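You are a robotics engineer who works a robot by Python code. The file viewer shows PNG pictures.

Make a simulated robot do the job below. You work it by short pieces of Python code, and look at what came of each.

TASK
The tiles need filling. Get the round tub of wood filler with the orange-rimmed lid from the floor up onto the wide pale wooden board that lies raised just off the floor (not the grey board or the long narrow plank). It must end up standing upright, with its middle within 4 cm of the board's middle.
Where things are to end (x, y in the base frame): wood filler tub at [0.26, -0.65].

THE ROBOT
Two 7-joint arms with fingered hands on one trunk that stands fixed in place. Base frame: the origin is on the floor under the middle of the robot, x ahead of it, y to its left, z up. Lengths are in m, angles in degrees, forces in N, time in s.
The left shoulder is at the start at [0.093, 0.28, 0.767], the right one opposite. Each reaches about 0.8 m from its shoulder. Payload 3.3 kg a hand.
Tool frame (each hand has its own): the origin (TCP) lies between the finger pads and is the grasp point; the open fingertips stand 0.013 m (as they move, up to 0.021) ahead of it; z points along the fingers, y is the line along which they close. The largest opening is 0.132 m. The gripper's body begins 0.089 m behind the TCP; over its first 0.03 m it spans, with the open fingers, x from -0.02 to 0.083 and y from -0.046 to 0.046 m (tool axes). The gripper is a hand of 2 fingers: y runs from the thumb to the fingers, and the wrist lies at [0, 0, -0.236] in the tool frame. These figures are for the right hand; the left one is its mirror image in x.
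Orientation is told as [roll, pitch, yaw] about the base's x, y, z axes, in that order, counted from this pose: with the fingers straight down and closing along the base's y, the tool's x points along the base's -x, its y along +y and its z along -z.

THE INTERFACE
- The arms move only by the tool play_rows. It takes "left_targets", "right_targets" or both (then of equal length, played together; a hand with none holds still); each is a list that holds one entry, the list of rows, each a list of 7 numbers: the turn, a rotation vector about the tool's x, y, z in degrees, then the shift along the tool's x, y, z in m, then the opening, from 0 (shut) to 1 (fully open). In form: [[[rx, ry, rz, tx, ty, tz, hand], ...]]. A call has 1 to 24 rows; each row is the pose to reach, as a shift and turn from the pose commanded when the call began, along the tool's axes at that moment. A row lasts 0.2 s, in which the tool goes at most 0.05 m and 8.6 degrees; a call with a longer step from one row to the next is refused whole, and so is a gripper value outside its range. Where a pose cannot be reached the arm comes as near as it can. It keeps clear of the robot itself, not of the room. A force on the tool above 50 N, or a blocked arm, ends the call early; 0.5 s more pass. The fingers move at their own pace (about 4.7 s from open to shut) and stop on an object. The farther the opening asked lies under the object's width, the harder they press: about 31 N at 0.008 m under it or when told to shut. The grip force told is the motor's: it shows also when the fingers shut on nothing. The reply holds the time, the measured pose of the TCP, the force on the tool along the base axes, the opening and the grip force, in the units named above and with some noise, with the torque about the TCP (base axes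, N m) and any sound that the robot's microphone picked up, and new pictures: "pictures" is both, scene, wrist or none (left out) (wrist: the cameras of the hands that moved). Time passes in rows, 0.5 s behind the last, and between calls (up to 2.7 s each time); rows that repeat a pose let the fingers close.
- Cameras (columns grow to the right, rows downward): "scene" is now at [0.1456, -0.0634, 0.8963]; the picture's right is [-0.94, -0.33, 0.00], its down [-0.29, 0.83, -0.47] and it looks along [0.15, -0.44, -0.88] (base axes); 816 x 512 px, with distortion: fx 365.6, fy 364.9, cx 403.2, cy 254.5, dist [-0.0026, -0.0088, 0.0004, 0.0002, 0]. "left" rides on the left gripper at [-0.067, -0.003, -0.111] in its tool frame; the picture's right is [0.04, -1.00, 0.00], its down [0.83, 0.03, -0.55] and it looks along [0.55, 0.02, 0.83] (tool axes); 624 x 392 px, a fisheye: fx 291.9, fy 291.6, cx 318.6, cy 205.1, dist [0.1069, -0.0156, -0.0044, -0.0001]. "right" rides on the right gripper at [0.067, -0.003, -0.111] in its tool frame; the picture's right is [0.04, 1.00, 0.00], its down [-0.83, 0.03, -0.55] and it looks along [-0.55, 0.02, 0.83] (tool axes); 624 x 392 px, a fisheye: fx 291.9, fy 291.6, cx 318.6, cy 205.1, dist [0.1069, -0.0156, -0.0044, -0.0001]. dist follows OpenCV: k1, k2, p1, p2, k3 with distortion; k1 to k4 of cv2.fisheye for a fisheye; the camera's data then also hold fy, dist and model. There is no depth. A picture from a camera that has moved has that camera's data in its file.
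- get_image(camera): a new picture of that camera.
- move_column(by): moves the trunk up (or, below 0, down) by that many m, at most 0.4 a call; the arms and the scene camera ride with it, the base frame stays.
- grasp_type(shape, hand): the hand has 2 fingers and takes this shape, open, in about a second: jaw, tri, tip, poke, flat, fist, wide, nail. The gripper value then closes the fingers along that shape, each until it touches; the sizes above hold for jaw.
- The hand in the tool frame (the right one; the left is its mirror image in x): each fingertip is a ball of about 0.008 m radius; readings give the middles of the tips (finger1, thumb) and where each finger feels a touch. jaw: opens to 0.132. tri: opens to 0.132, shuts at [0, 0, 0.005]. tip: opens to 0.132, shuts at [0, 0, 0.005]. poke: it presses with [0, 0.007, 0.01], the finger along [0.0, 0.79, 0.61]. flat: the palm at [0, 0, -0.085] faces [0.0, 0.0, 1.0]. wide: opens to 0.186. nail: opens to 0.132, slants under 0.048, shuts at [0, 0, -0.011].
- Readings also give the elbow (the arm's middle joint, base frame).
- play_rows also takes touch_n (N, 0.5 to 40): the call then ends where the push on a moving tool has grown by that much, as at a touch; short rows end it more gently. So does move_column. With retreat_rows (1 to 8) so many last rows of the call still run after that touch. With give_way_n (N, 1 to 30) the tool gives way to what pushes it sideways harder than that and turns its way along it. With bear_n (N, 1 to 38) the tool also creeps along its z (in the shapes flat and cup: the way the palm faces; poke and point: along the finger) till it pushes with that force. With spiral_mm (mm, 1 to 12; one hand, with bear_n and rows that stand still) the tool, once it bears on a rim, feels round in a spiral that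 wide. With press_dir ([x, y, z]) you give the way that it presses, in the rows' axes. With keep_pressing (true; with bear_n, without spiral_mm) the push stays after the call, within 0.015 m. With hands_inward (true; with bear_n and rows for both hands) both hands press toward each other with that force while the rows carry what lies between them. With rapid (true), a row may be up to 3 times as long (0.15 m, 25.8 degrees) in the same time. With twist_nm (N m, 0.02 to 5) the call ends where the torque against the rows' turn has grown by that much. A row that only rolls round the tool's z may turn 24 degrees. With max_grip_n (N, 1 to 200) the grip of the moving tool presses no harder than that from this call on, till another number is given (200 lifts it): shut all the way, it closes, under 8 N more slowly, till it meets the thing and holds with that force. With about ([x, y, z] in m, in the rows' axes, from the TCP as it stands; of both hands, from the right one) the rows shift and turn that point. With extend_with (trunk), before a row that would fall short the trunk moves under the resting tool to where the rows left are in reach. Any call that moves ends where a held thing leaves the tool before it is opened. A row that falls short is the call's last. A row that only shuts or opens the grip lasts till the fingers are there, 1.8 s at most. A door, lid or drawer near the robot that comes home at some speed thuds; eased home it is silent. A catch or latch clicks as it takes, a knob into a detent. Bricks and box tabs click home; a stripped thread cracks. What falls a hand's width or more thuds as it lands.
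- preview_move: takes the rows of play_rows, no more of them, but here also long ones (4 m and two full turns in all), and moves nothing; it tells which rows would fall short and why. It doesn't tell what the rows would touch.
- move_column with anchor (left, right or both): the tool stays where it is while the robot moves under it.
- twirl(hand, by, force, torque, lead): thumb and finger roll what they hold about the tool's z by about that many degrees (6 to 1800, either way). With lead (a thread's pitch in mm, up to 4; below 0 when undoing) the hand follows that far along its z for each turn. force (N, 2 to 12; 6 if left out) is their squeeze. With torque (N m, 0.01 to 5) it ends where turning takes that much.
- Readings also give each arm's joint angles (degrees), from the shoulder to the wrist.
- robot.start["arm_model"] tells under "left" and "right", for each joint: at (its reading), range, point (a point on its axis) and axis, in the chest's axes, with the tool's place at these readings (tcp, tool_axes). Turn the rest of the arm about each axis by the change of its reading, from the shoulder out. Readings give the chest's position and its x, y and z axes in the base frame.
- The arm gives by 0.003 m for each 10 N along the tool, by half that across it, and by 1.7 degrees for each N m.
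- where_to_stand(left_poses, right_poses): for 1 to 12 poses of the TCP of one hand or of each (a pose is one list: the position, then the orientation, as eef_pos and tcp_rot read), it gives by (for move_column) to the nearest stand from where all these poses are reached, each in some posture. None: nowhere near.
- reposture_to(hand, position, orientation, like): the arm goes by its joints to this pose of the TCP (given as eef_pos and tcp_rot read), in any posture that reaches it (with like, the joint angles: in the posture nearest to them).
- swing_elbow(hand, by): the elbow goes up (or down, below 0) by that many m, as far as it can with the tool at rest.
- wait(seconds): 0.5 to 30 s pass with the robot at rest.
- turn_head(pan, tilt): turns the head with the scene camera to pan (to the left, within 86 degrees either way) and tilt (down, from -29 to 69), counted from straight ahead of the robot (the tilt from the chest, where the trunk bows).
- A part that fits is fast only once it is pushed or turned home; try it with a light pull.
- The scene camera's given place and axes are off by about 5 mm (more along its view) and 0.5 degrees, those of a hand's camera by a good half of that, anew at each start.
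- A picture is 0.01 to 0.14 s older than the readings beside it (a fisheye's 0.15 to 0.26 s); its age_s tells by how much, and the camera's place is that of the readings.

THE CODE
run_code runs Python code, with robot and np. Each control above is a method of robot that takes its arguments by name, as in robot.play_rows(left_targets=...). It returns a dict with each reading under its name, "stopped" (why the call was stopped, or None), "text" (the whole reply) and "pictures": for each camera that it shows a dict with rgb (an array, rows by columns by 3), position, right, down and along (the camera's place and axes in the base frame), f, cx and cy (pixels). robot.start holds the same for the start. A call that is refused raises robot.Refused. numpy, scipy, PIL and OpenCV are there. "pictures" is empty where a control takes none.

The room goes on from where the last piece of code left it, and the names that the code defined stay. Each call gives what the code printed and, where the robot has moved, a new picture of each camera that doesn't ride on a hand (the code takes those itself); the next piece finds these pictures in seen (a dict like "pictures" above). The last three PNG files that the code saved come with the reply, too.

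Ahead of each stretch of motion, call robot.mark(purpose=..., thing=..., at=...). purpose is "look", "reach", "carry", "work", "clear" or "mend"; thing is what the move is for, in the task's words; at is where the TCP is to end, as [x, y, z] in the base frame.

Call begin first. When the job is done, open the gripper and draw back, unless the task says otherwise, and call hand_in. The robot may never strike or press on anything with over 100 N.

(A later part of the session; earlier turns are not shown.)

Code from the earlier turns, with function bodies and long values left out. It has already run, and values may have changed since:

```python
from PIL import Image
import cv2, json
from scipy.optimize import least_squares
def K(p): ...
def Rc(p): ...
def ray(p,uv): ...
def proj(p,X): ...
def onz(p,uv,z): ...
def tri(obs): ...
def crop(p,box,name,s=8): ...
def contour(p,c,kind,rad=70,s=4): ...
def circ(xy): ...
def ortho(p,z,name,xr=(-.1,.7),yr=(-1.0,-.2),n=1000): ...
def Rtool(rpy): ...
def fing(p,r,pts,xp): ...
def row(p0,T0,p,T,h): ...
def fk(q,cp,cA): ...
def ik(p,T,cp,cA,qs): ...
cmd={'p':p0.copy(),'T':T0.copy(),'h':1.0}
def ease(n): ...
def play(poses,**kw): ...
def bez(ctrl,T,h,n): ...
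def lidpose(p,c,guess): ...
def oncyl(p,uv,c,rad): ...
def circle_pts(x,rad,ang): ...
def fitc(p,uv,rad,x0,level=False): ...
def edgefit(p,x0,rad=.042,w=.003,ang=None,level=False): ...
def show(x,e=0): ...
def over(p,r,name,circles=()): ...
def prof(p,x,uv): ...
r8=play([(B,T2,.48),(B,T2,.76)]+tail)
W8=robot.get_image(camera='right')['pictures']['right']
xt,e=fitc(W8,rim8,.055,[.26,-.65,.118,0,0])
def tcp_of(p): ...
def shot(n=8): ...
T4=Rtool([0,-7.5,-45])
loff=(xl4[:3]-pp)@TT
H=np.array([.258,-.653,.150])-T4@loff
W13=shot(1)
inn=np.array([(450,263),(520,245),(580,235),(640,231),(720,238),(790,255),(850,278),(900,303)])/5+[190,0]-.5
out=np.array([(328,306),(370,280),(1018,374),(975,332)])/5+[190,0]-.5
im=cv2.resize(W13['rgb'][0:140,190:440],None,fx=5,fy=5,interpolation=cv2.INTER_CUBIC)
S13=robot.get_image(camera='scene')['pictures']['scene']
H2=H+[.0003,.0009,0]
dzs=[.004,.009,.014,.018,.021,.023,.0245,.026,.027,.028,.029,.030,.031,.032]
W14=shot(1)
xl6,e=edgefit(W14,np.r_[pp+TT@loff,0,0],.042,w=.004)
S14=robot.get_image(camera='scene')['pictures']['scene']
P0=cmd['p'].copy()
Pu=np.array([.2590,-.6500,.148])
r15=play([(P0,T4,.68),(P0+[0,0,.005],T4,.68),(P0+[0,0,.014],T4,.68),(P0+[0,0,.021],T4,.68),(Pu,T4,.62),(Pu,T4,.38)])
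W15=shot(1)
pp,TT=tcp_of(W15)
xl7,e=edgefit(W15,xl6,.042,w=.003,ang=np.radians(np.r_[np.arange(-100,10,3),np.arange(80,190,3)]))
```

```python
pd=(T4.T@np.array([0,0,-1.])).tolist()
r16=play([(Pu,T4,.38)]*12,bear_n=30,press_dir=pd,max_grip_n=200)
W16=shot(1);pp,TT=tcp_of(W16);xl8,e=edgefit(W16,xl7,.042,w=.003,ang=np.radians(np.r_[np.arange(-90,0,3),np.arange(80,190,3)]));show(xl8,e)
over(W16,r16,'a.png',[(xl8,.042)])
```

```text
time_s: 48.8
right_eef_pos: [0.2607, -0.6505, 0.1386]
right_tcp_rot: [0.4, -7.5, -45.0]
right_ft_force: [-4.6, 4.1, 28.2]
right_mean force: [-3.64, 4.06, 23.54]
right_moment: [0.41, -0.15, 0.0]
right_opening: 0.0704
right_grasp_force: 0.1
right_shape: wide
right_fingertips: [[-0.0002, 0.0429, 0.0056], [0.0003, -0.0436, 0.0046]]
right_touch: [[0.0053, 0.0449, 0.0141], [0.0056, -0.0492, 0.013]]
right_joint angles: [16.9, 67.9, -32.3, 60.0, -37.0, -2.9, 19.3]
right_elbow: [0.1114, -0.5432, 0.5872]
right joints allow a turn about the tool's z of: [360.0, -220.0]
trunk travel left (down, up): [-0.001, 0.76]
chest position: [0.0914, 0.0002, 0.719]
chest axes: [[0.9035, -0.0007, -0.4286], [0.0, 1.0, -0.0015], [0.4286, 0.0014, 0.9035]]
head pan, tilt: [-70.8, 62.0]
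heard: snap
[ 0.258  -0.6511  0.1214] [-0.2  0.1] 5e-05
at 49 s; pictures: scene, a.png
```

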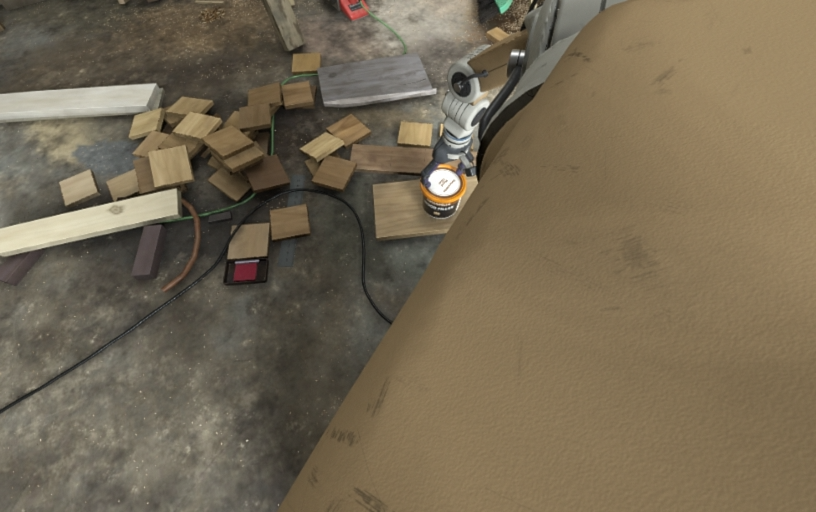

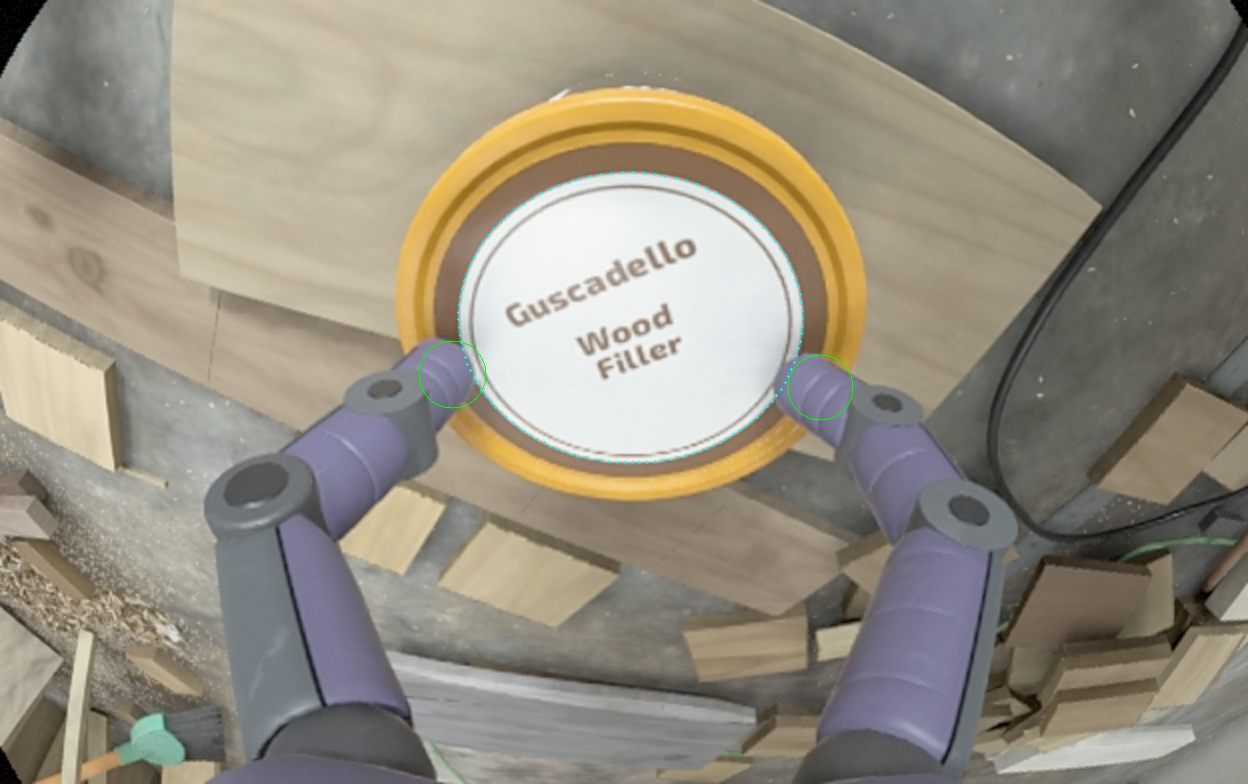

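```python
cmd.update(p=np.array([.259,-.650,.136]),T=T4)
E=np.array([.24,-.615,.26])
robot.mark(purpose='clear',thing='wood filler tub',at=E.tolist())
ps=bez([[.259,-.65,.20],E],T4,.38,10)
ps=[(p,T,.38 if i<2 else .72) for i,(p,T,h) in enumerate(ps)]
r17=play(ps)
W17=shot(1);xl9,e=edgefit(W17,xl8,.042,w=.004);show(xl9,e)
crop(W17,(0,0,624,392),'a.png',2);ortho(W17,.031,'b.png')
S17=robot.get_image(camera='scene')['pictures']['scene'];crop(S17,(360,130,500,250),'c.png',8)
```

```text
time_s: 51.1
right_eef_pos: [0.2391, -0.6137, 0.2536]
right_tcp_rot: [0.0, -7.6, -45.0]
right_ft_force: [0.4, 0.6, -0.4]
right_moment: [0.01, -0.03, 0.02]
right_opening: 0.1316
right_grasp_force: 0.1
right_shape: wide
right_fingertips: [[-0.0001, 0.0744, 0.0045], [0.0003, -0.0756, 0.0039]]
right_joint angles: [-7.3, 105.9, -42.5, 102.0, -9.1, -4.8, 56.5]
right_elbow: [0.1602, -0.5619, 0.7529]
right joints allow a turn about the tool's z of: [120.0, -260.0]
trunk travel left (down, up): [-0.001, 0.76]
chest position: [0.0915, -0.0012, 0.718]
chest axes: [[0.9028, 0.0007, -0.43], [0.0, 1.0, 0.0016], [0.43, -0.0015, 0.9028]]
head pan, tilt: [-70.8, 62.0]
[ 0.2601 -0.6501  0.1243] [-0.2  0.3] 5e-05
at 51 s; pictures: scene, a.png, b.png, c.png
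```

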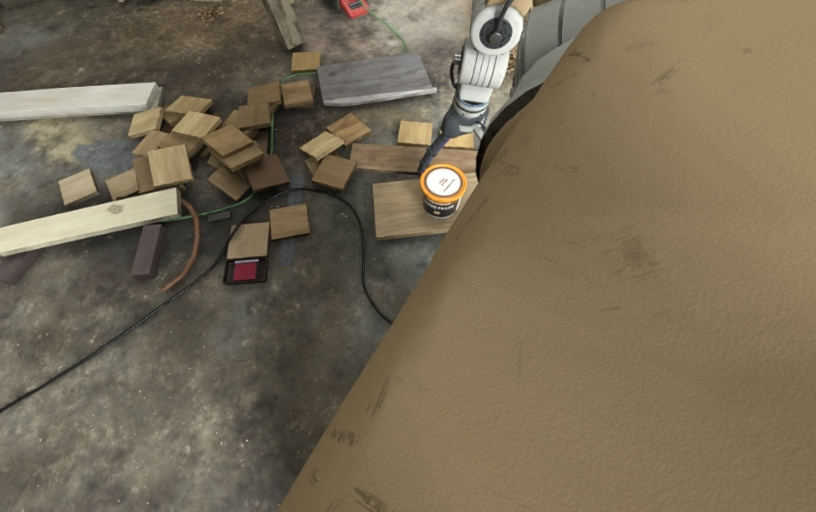

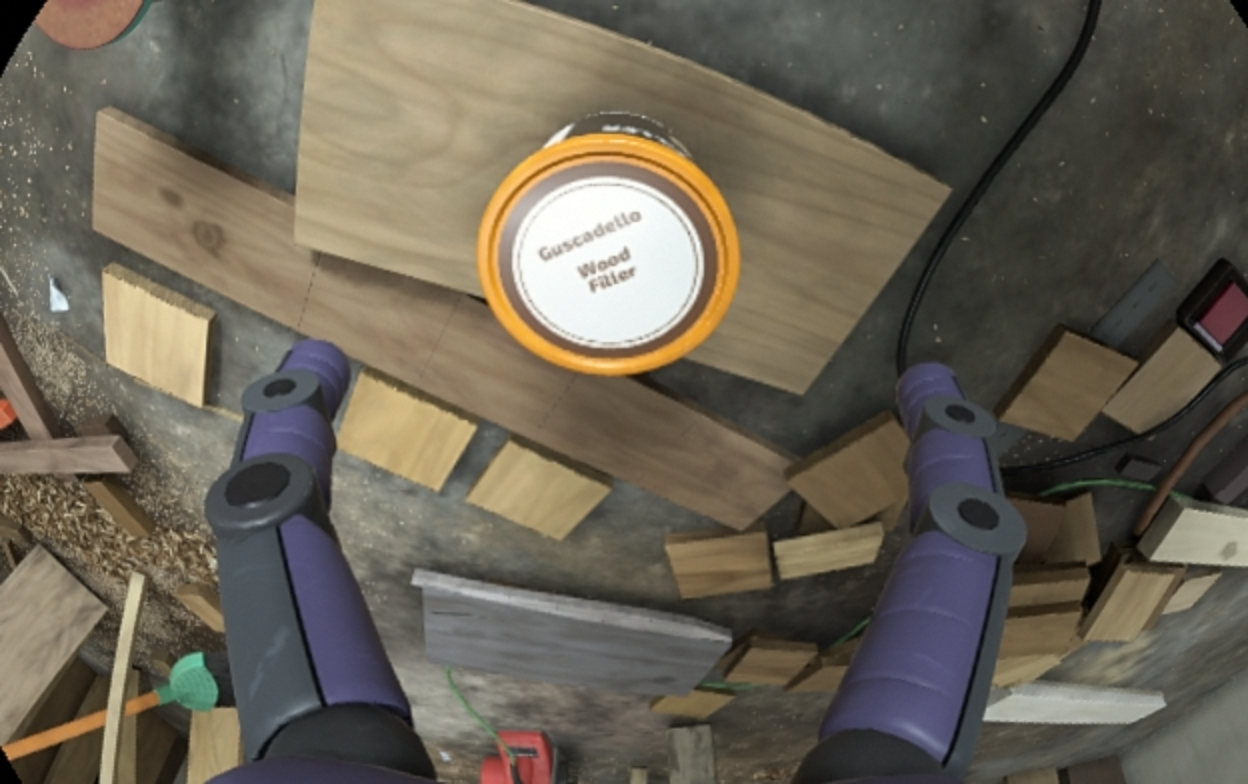

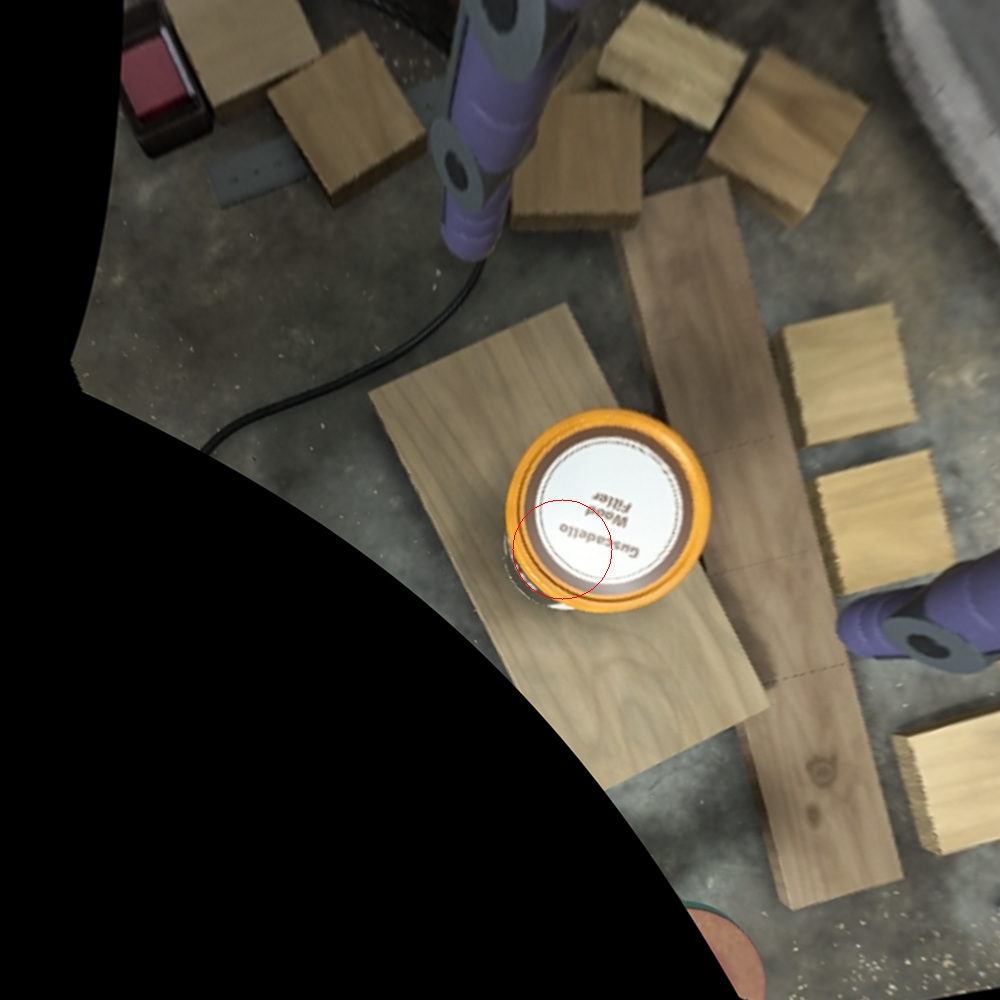

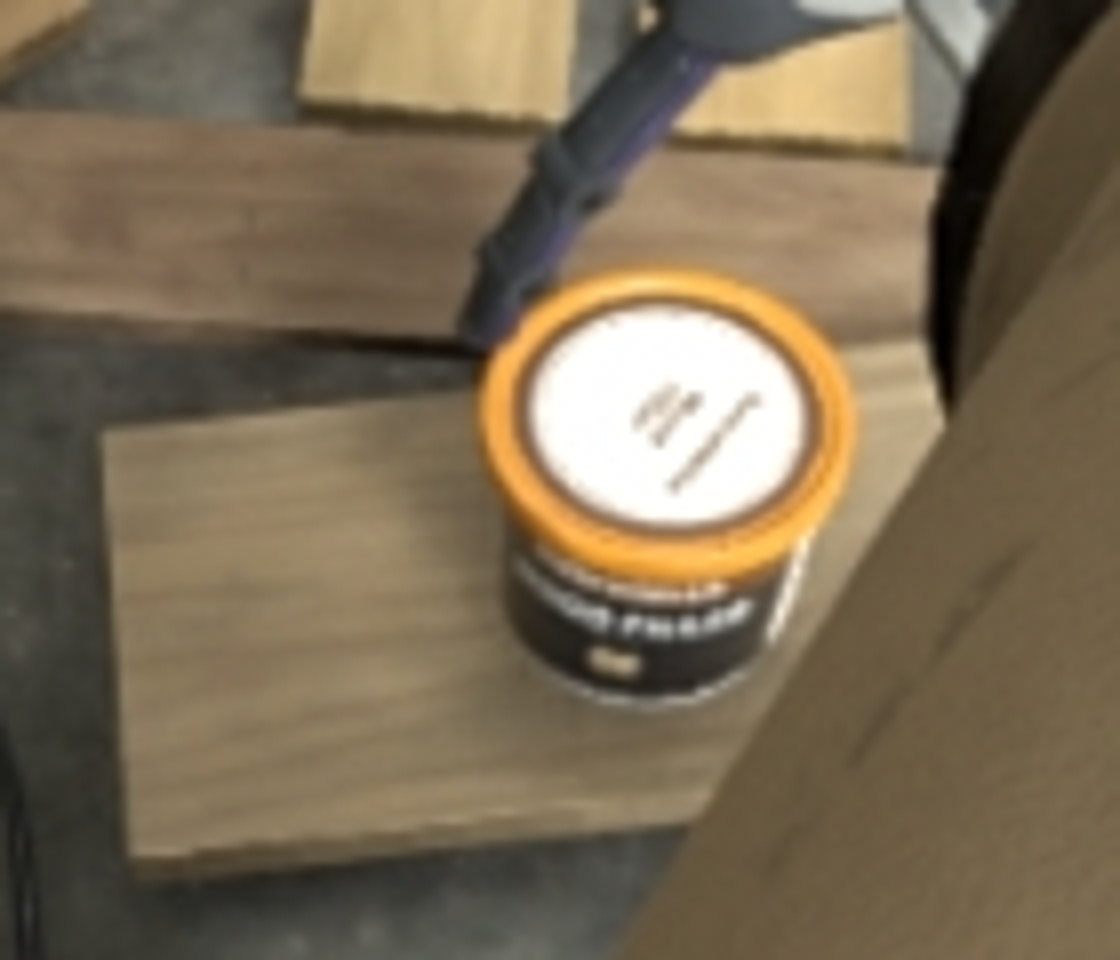

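Request:
hand_in()

```text
Handed in.
```

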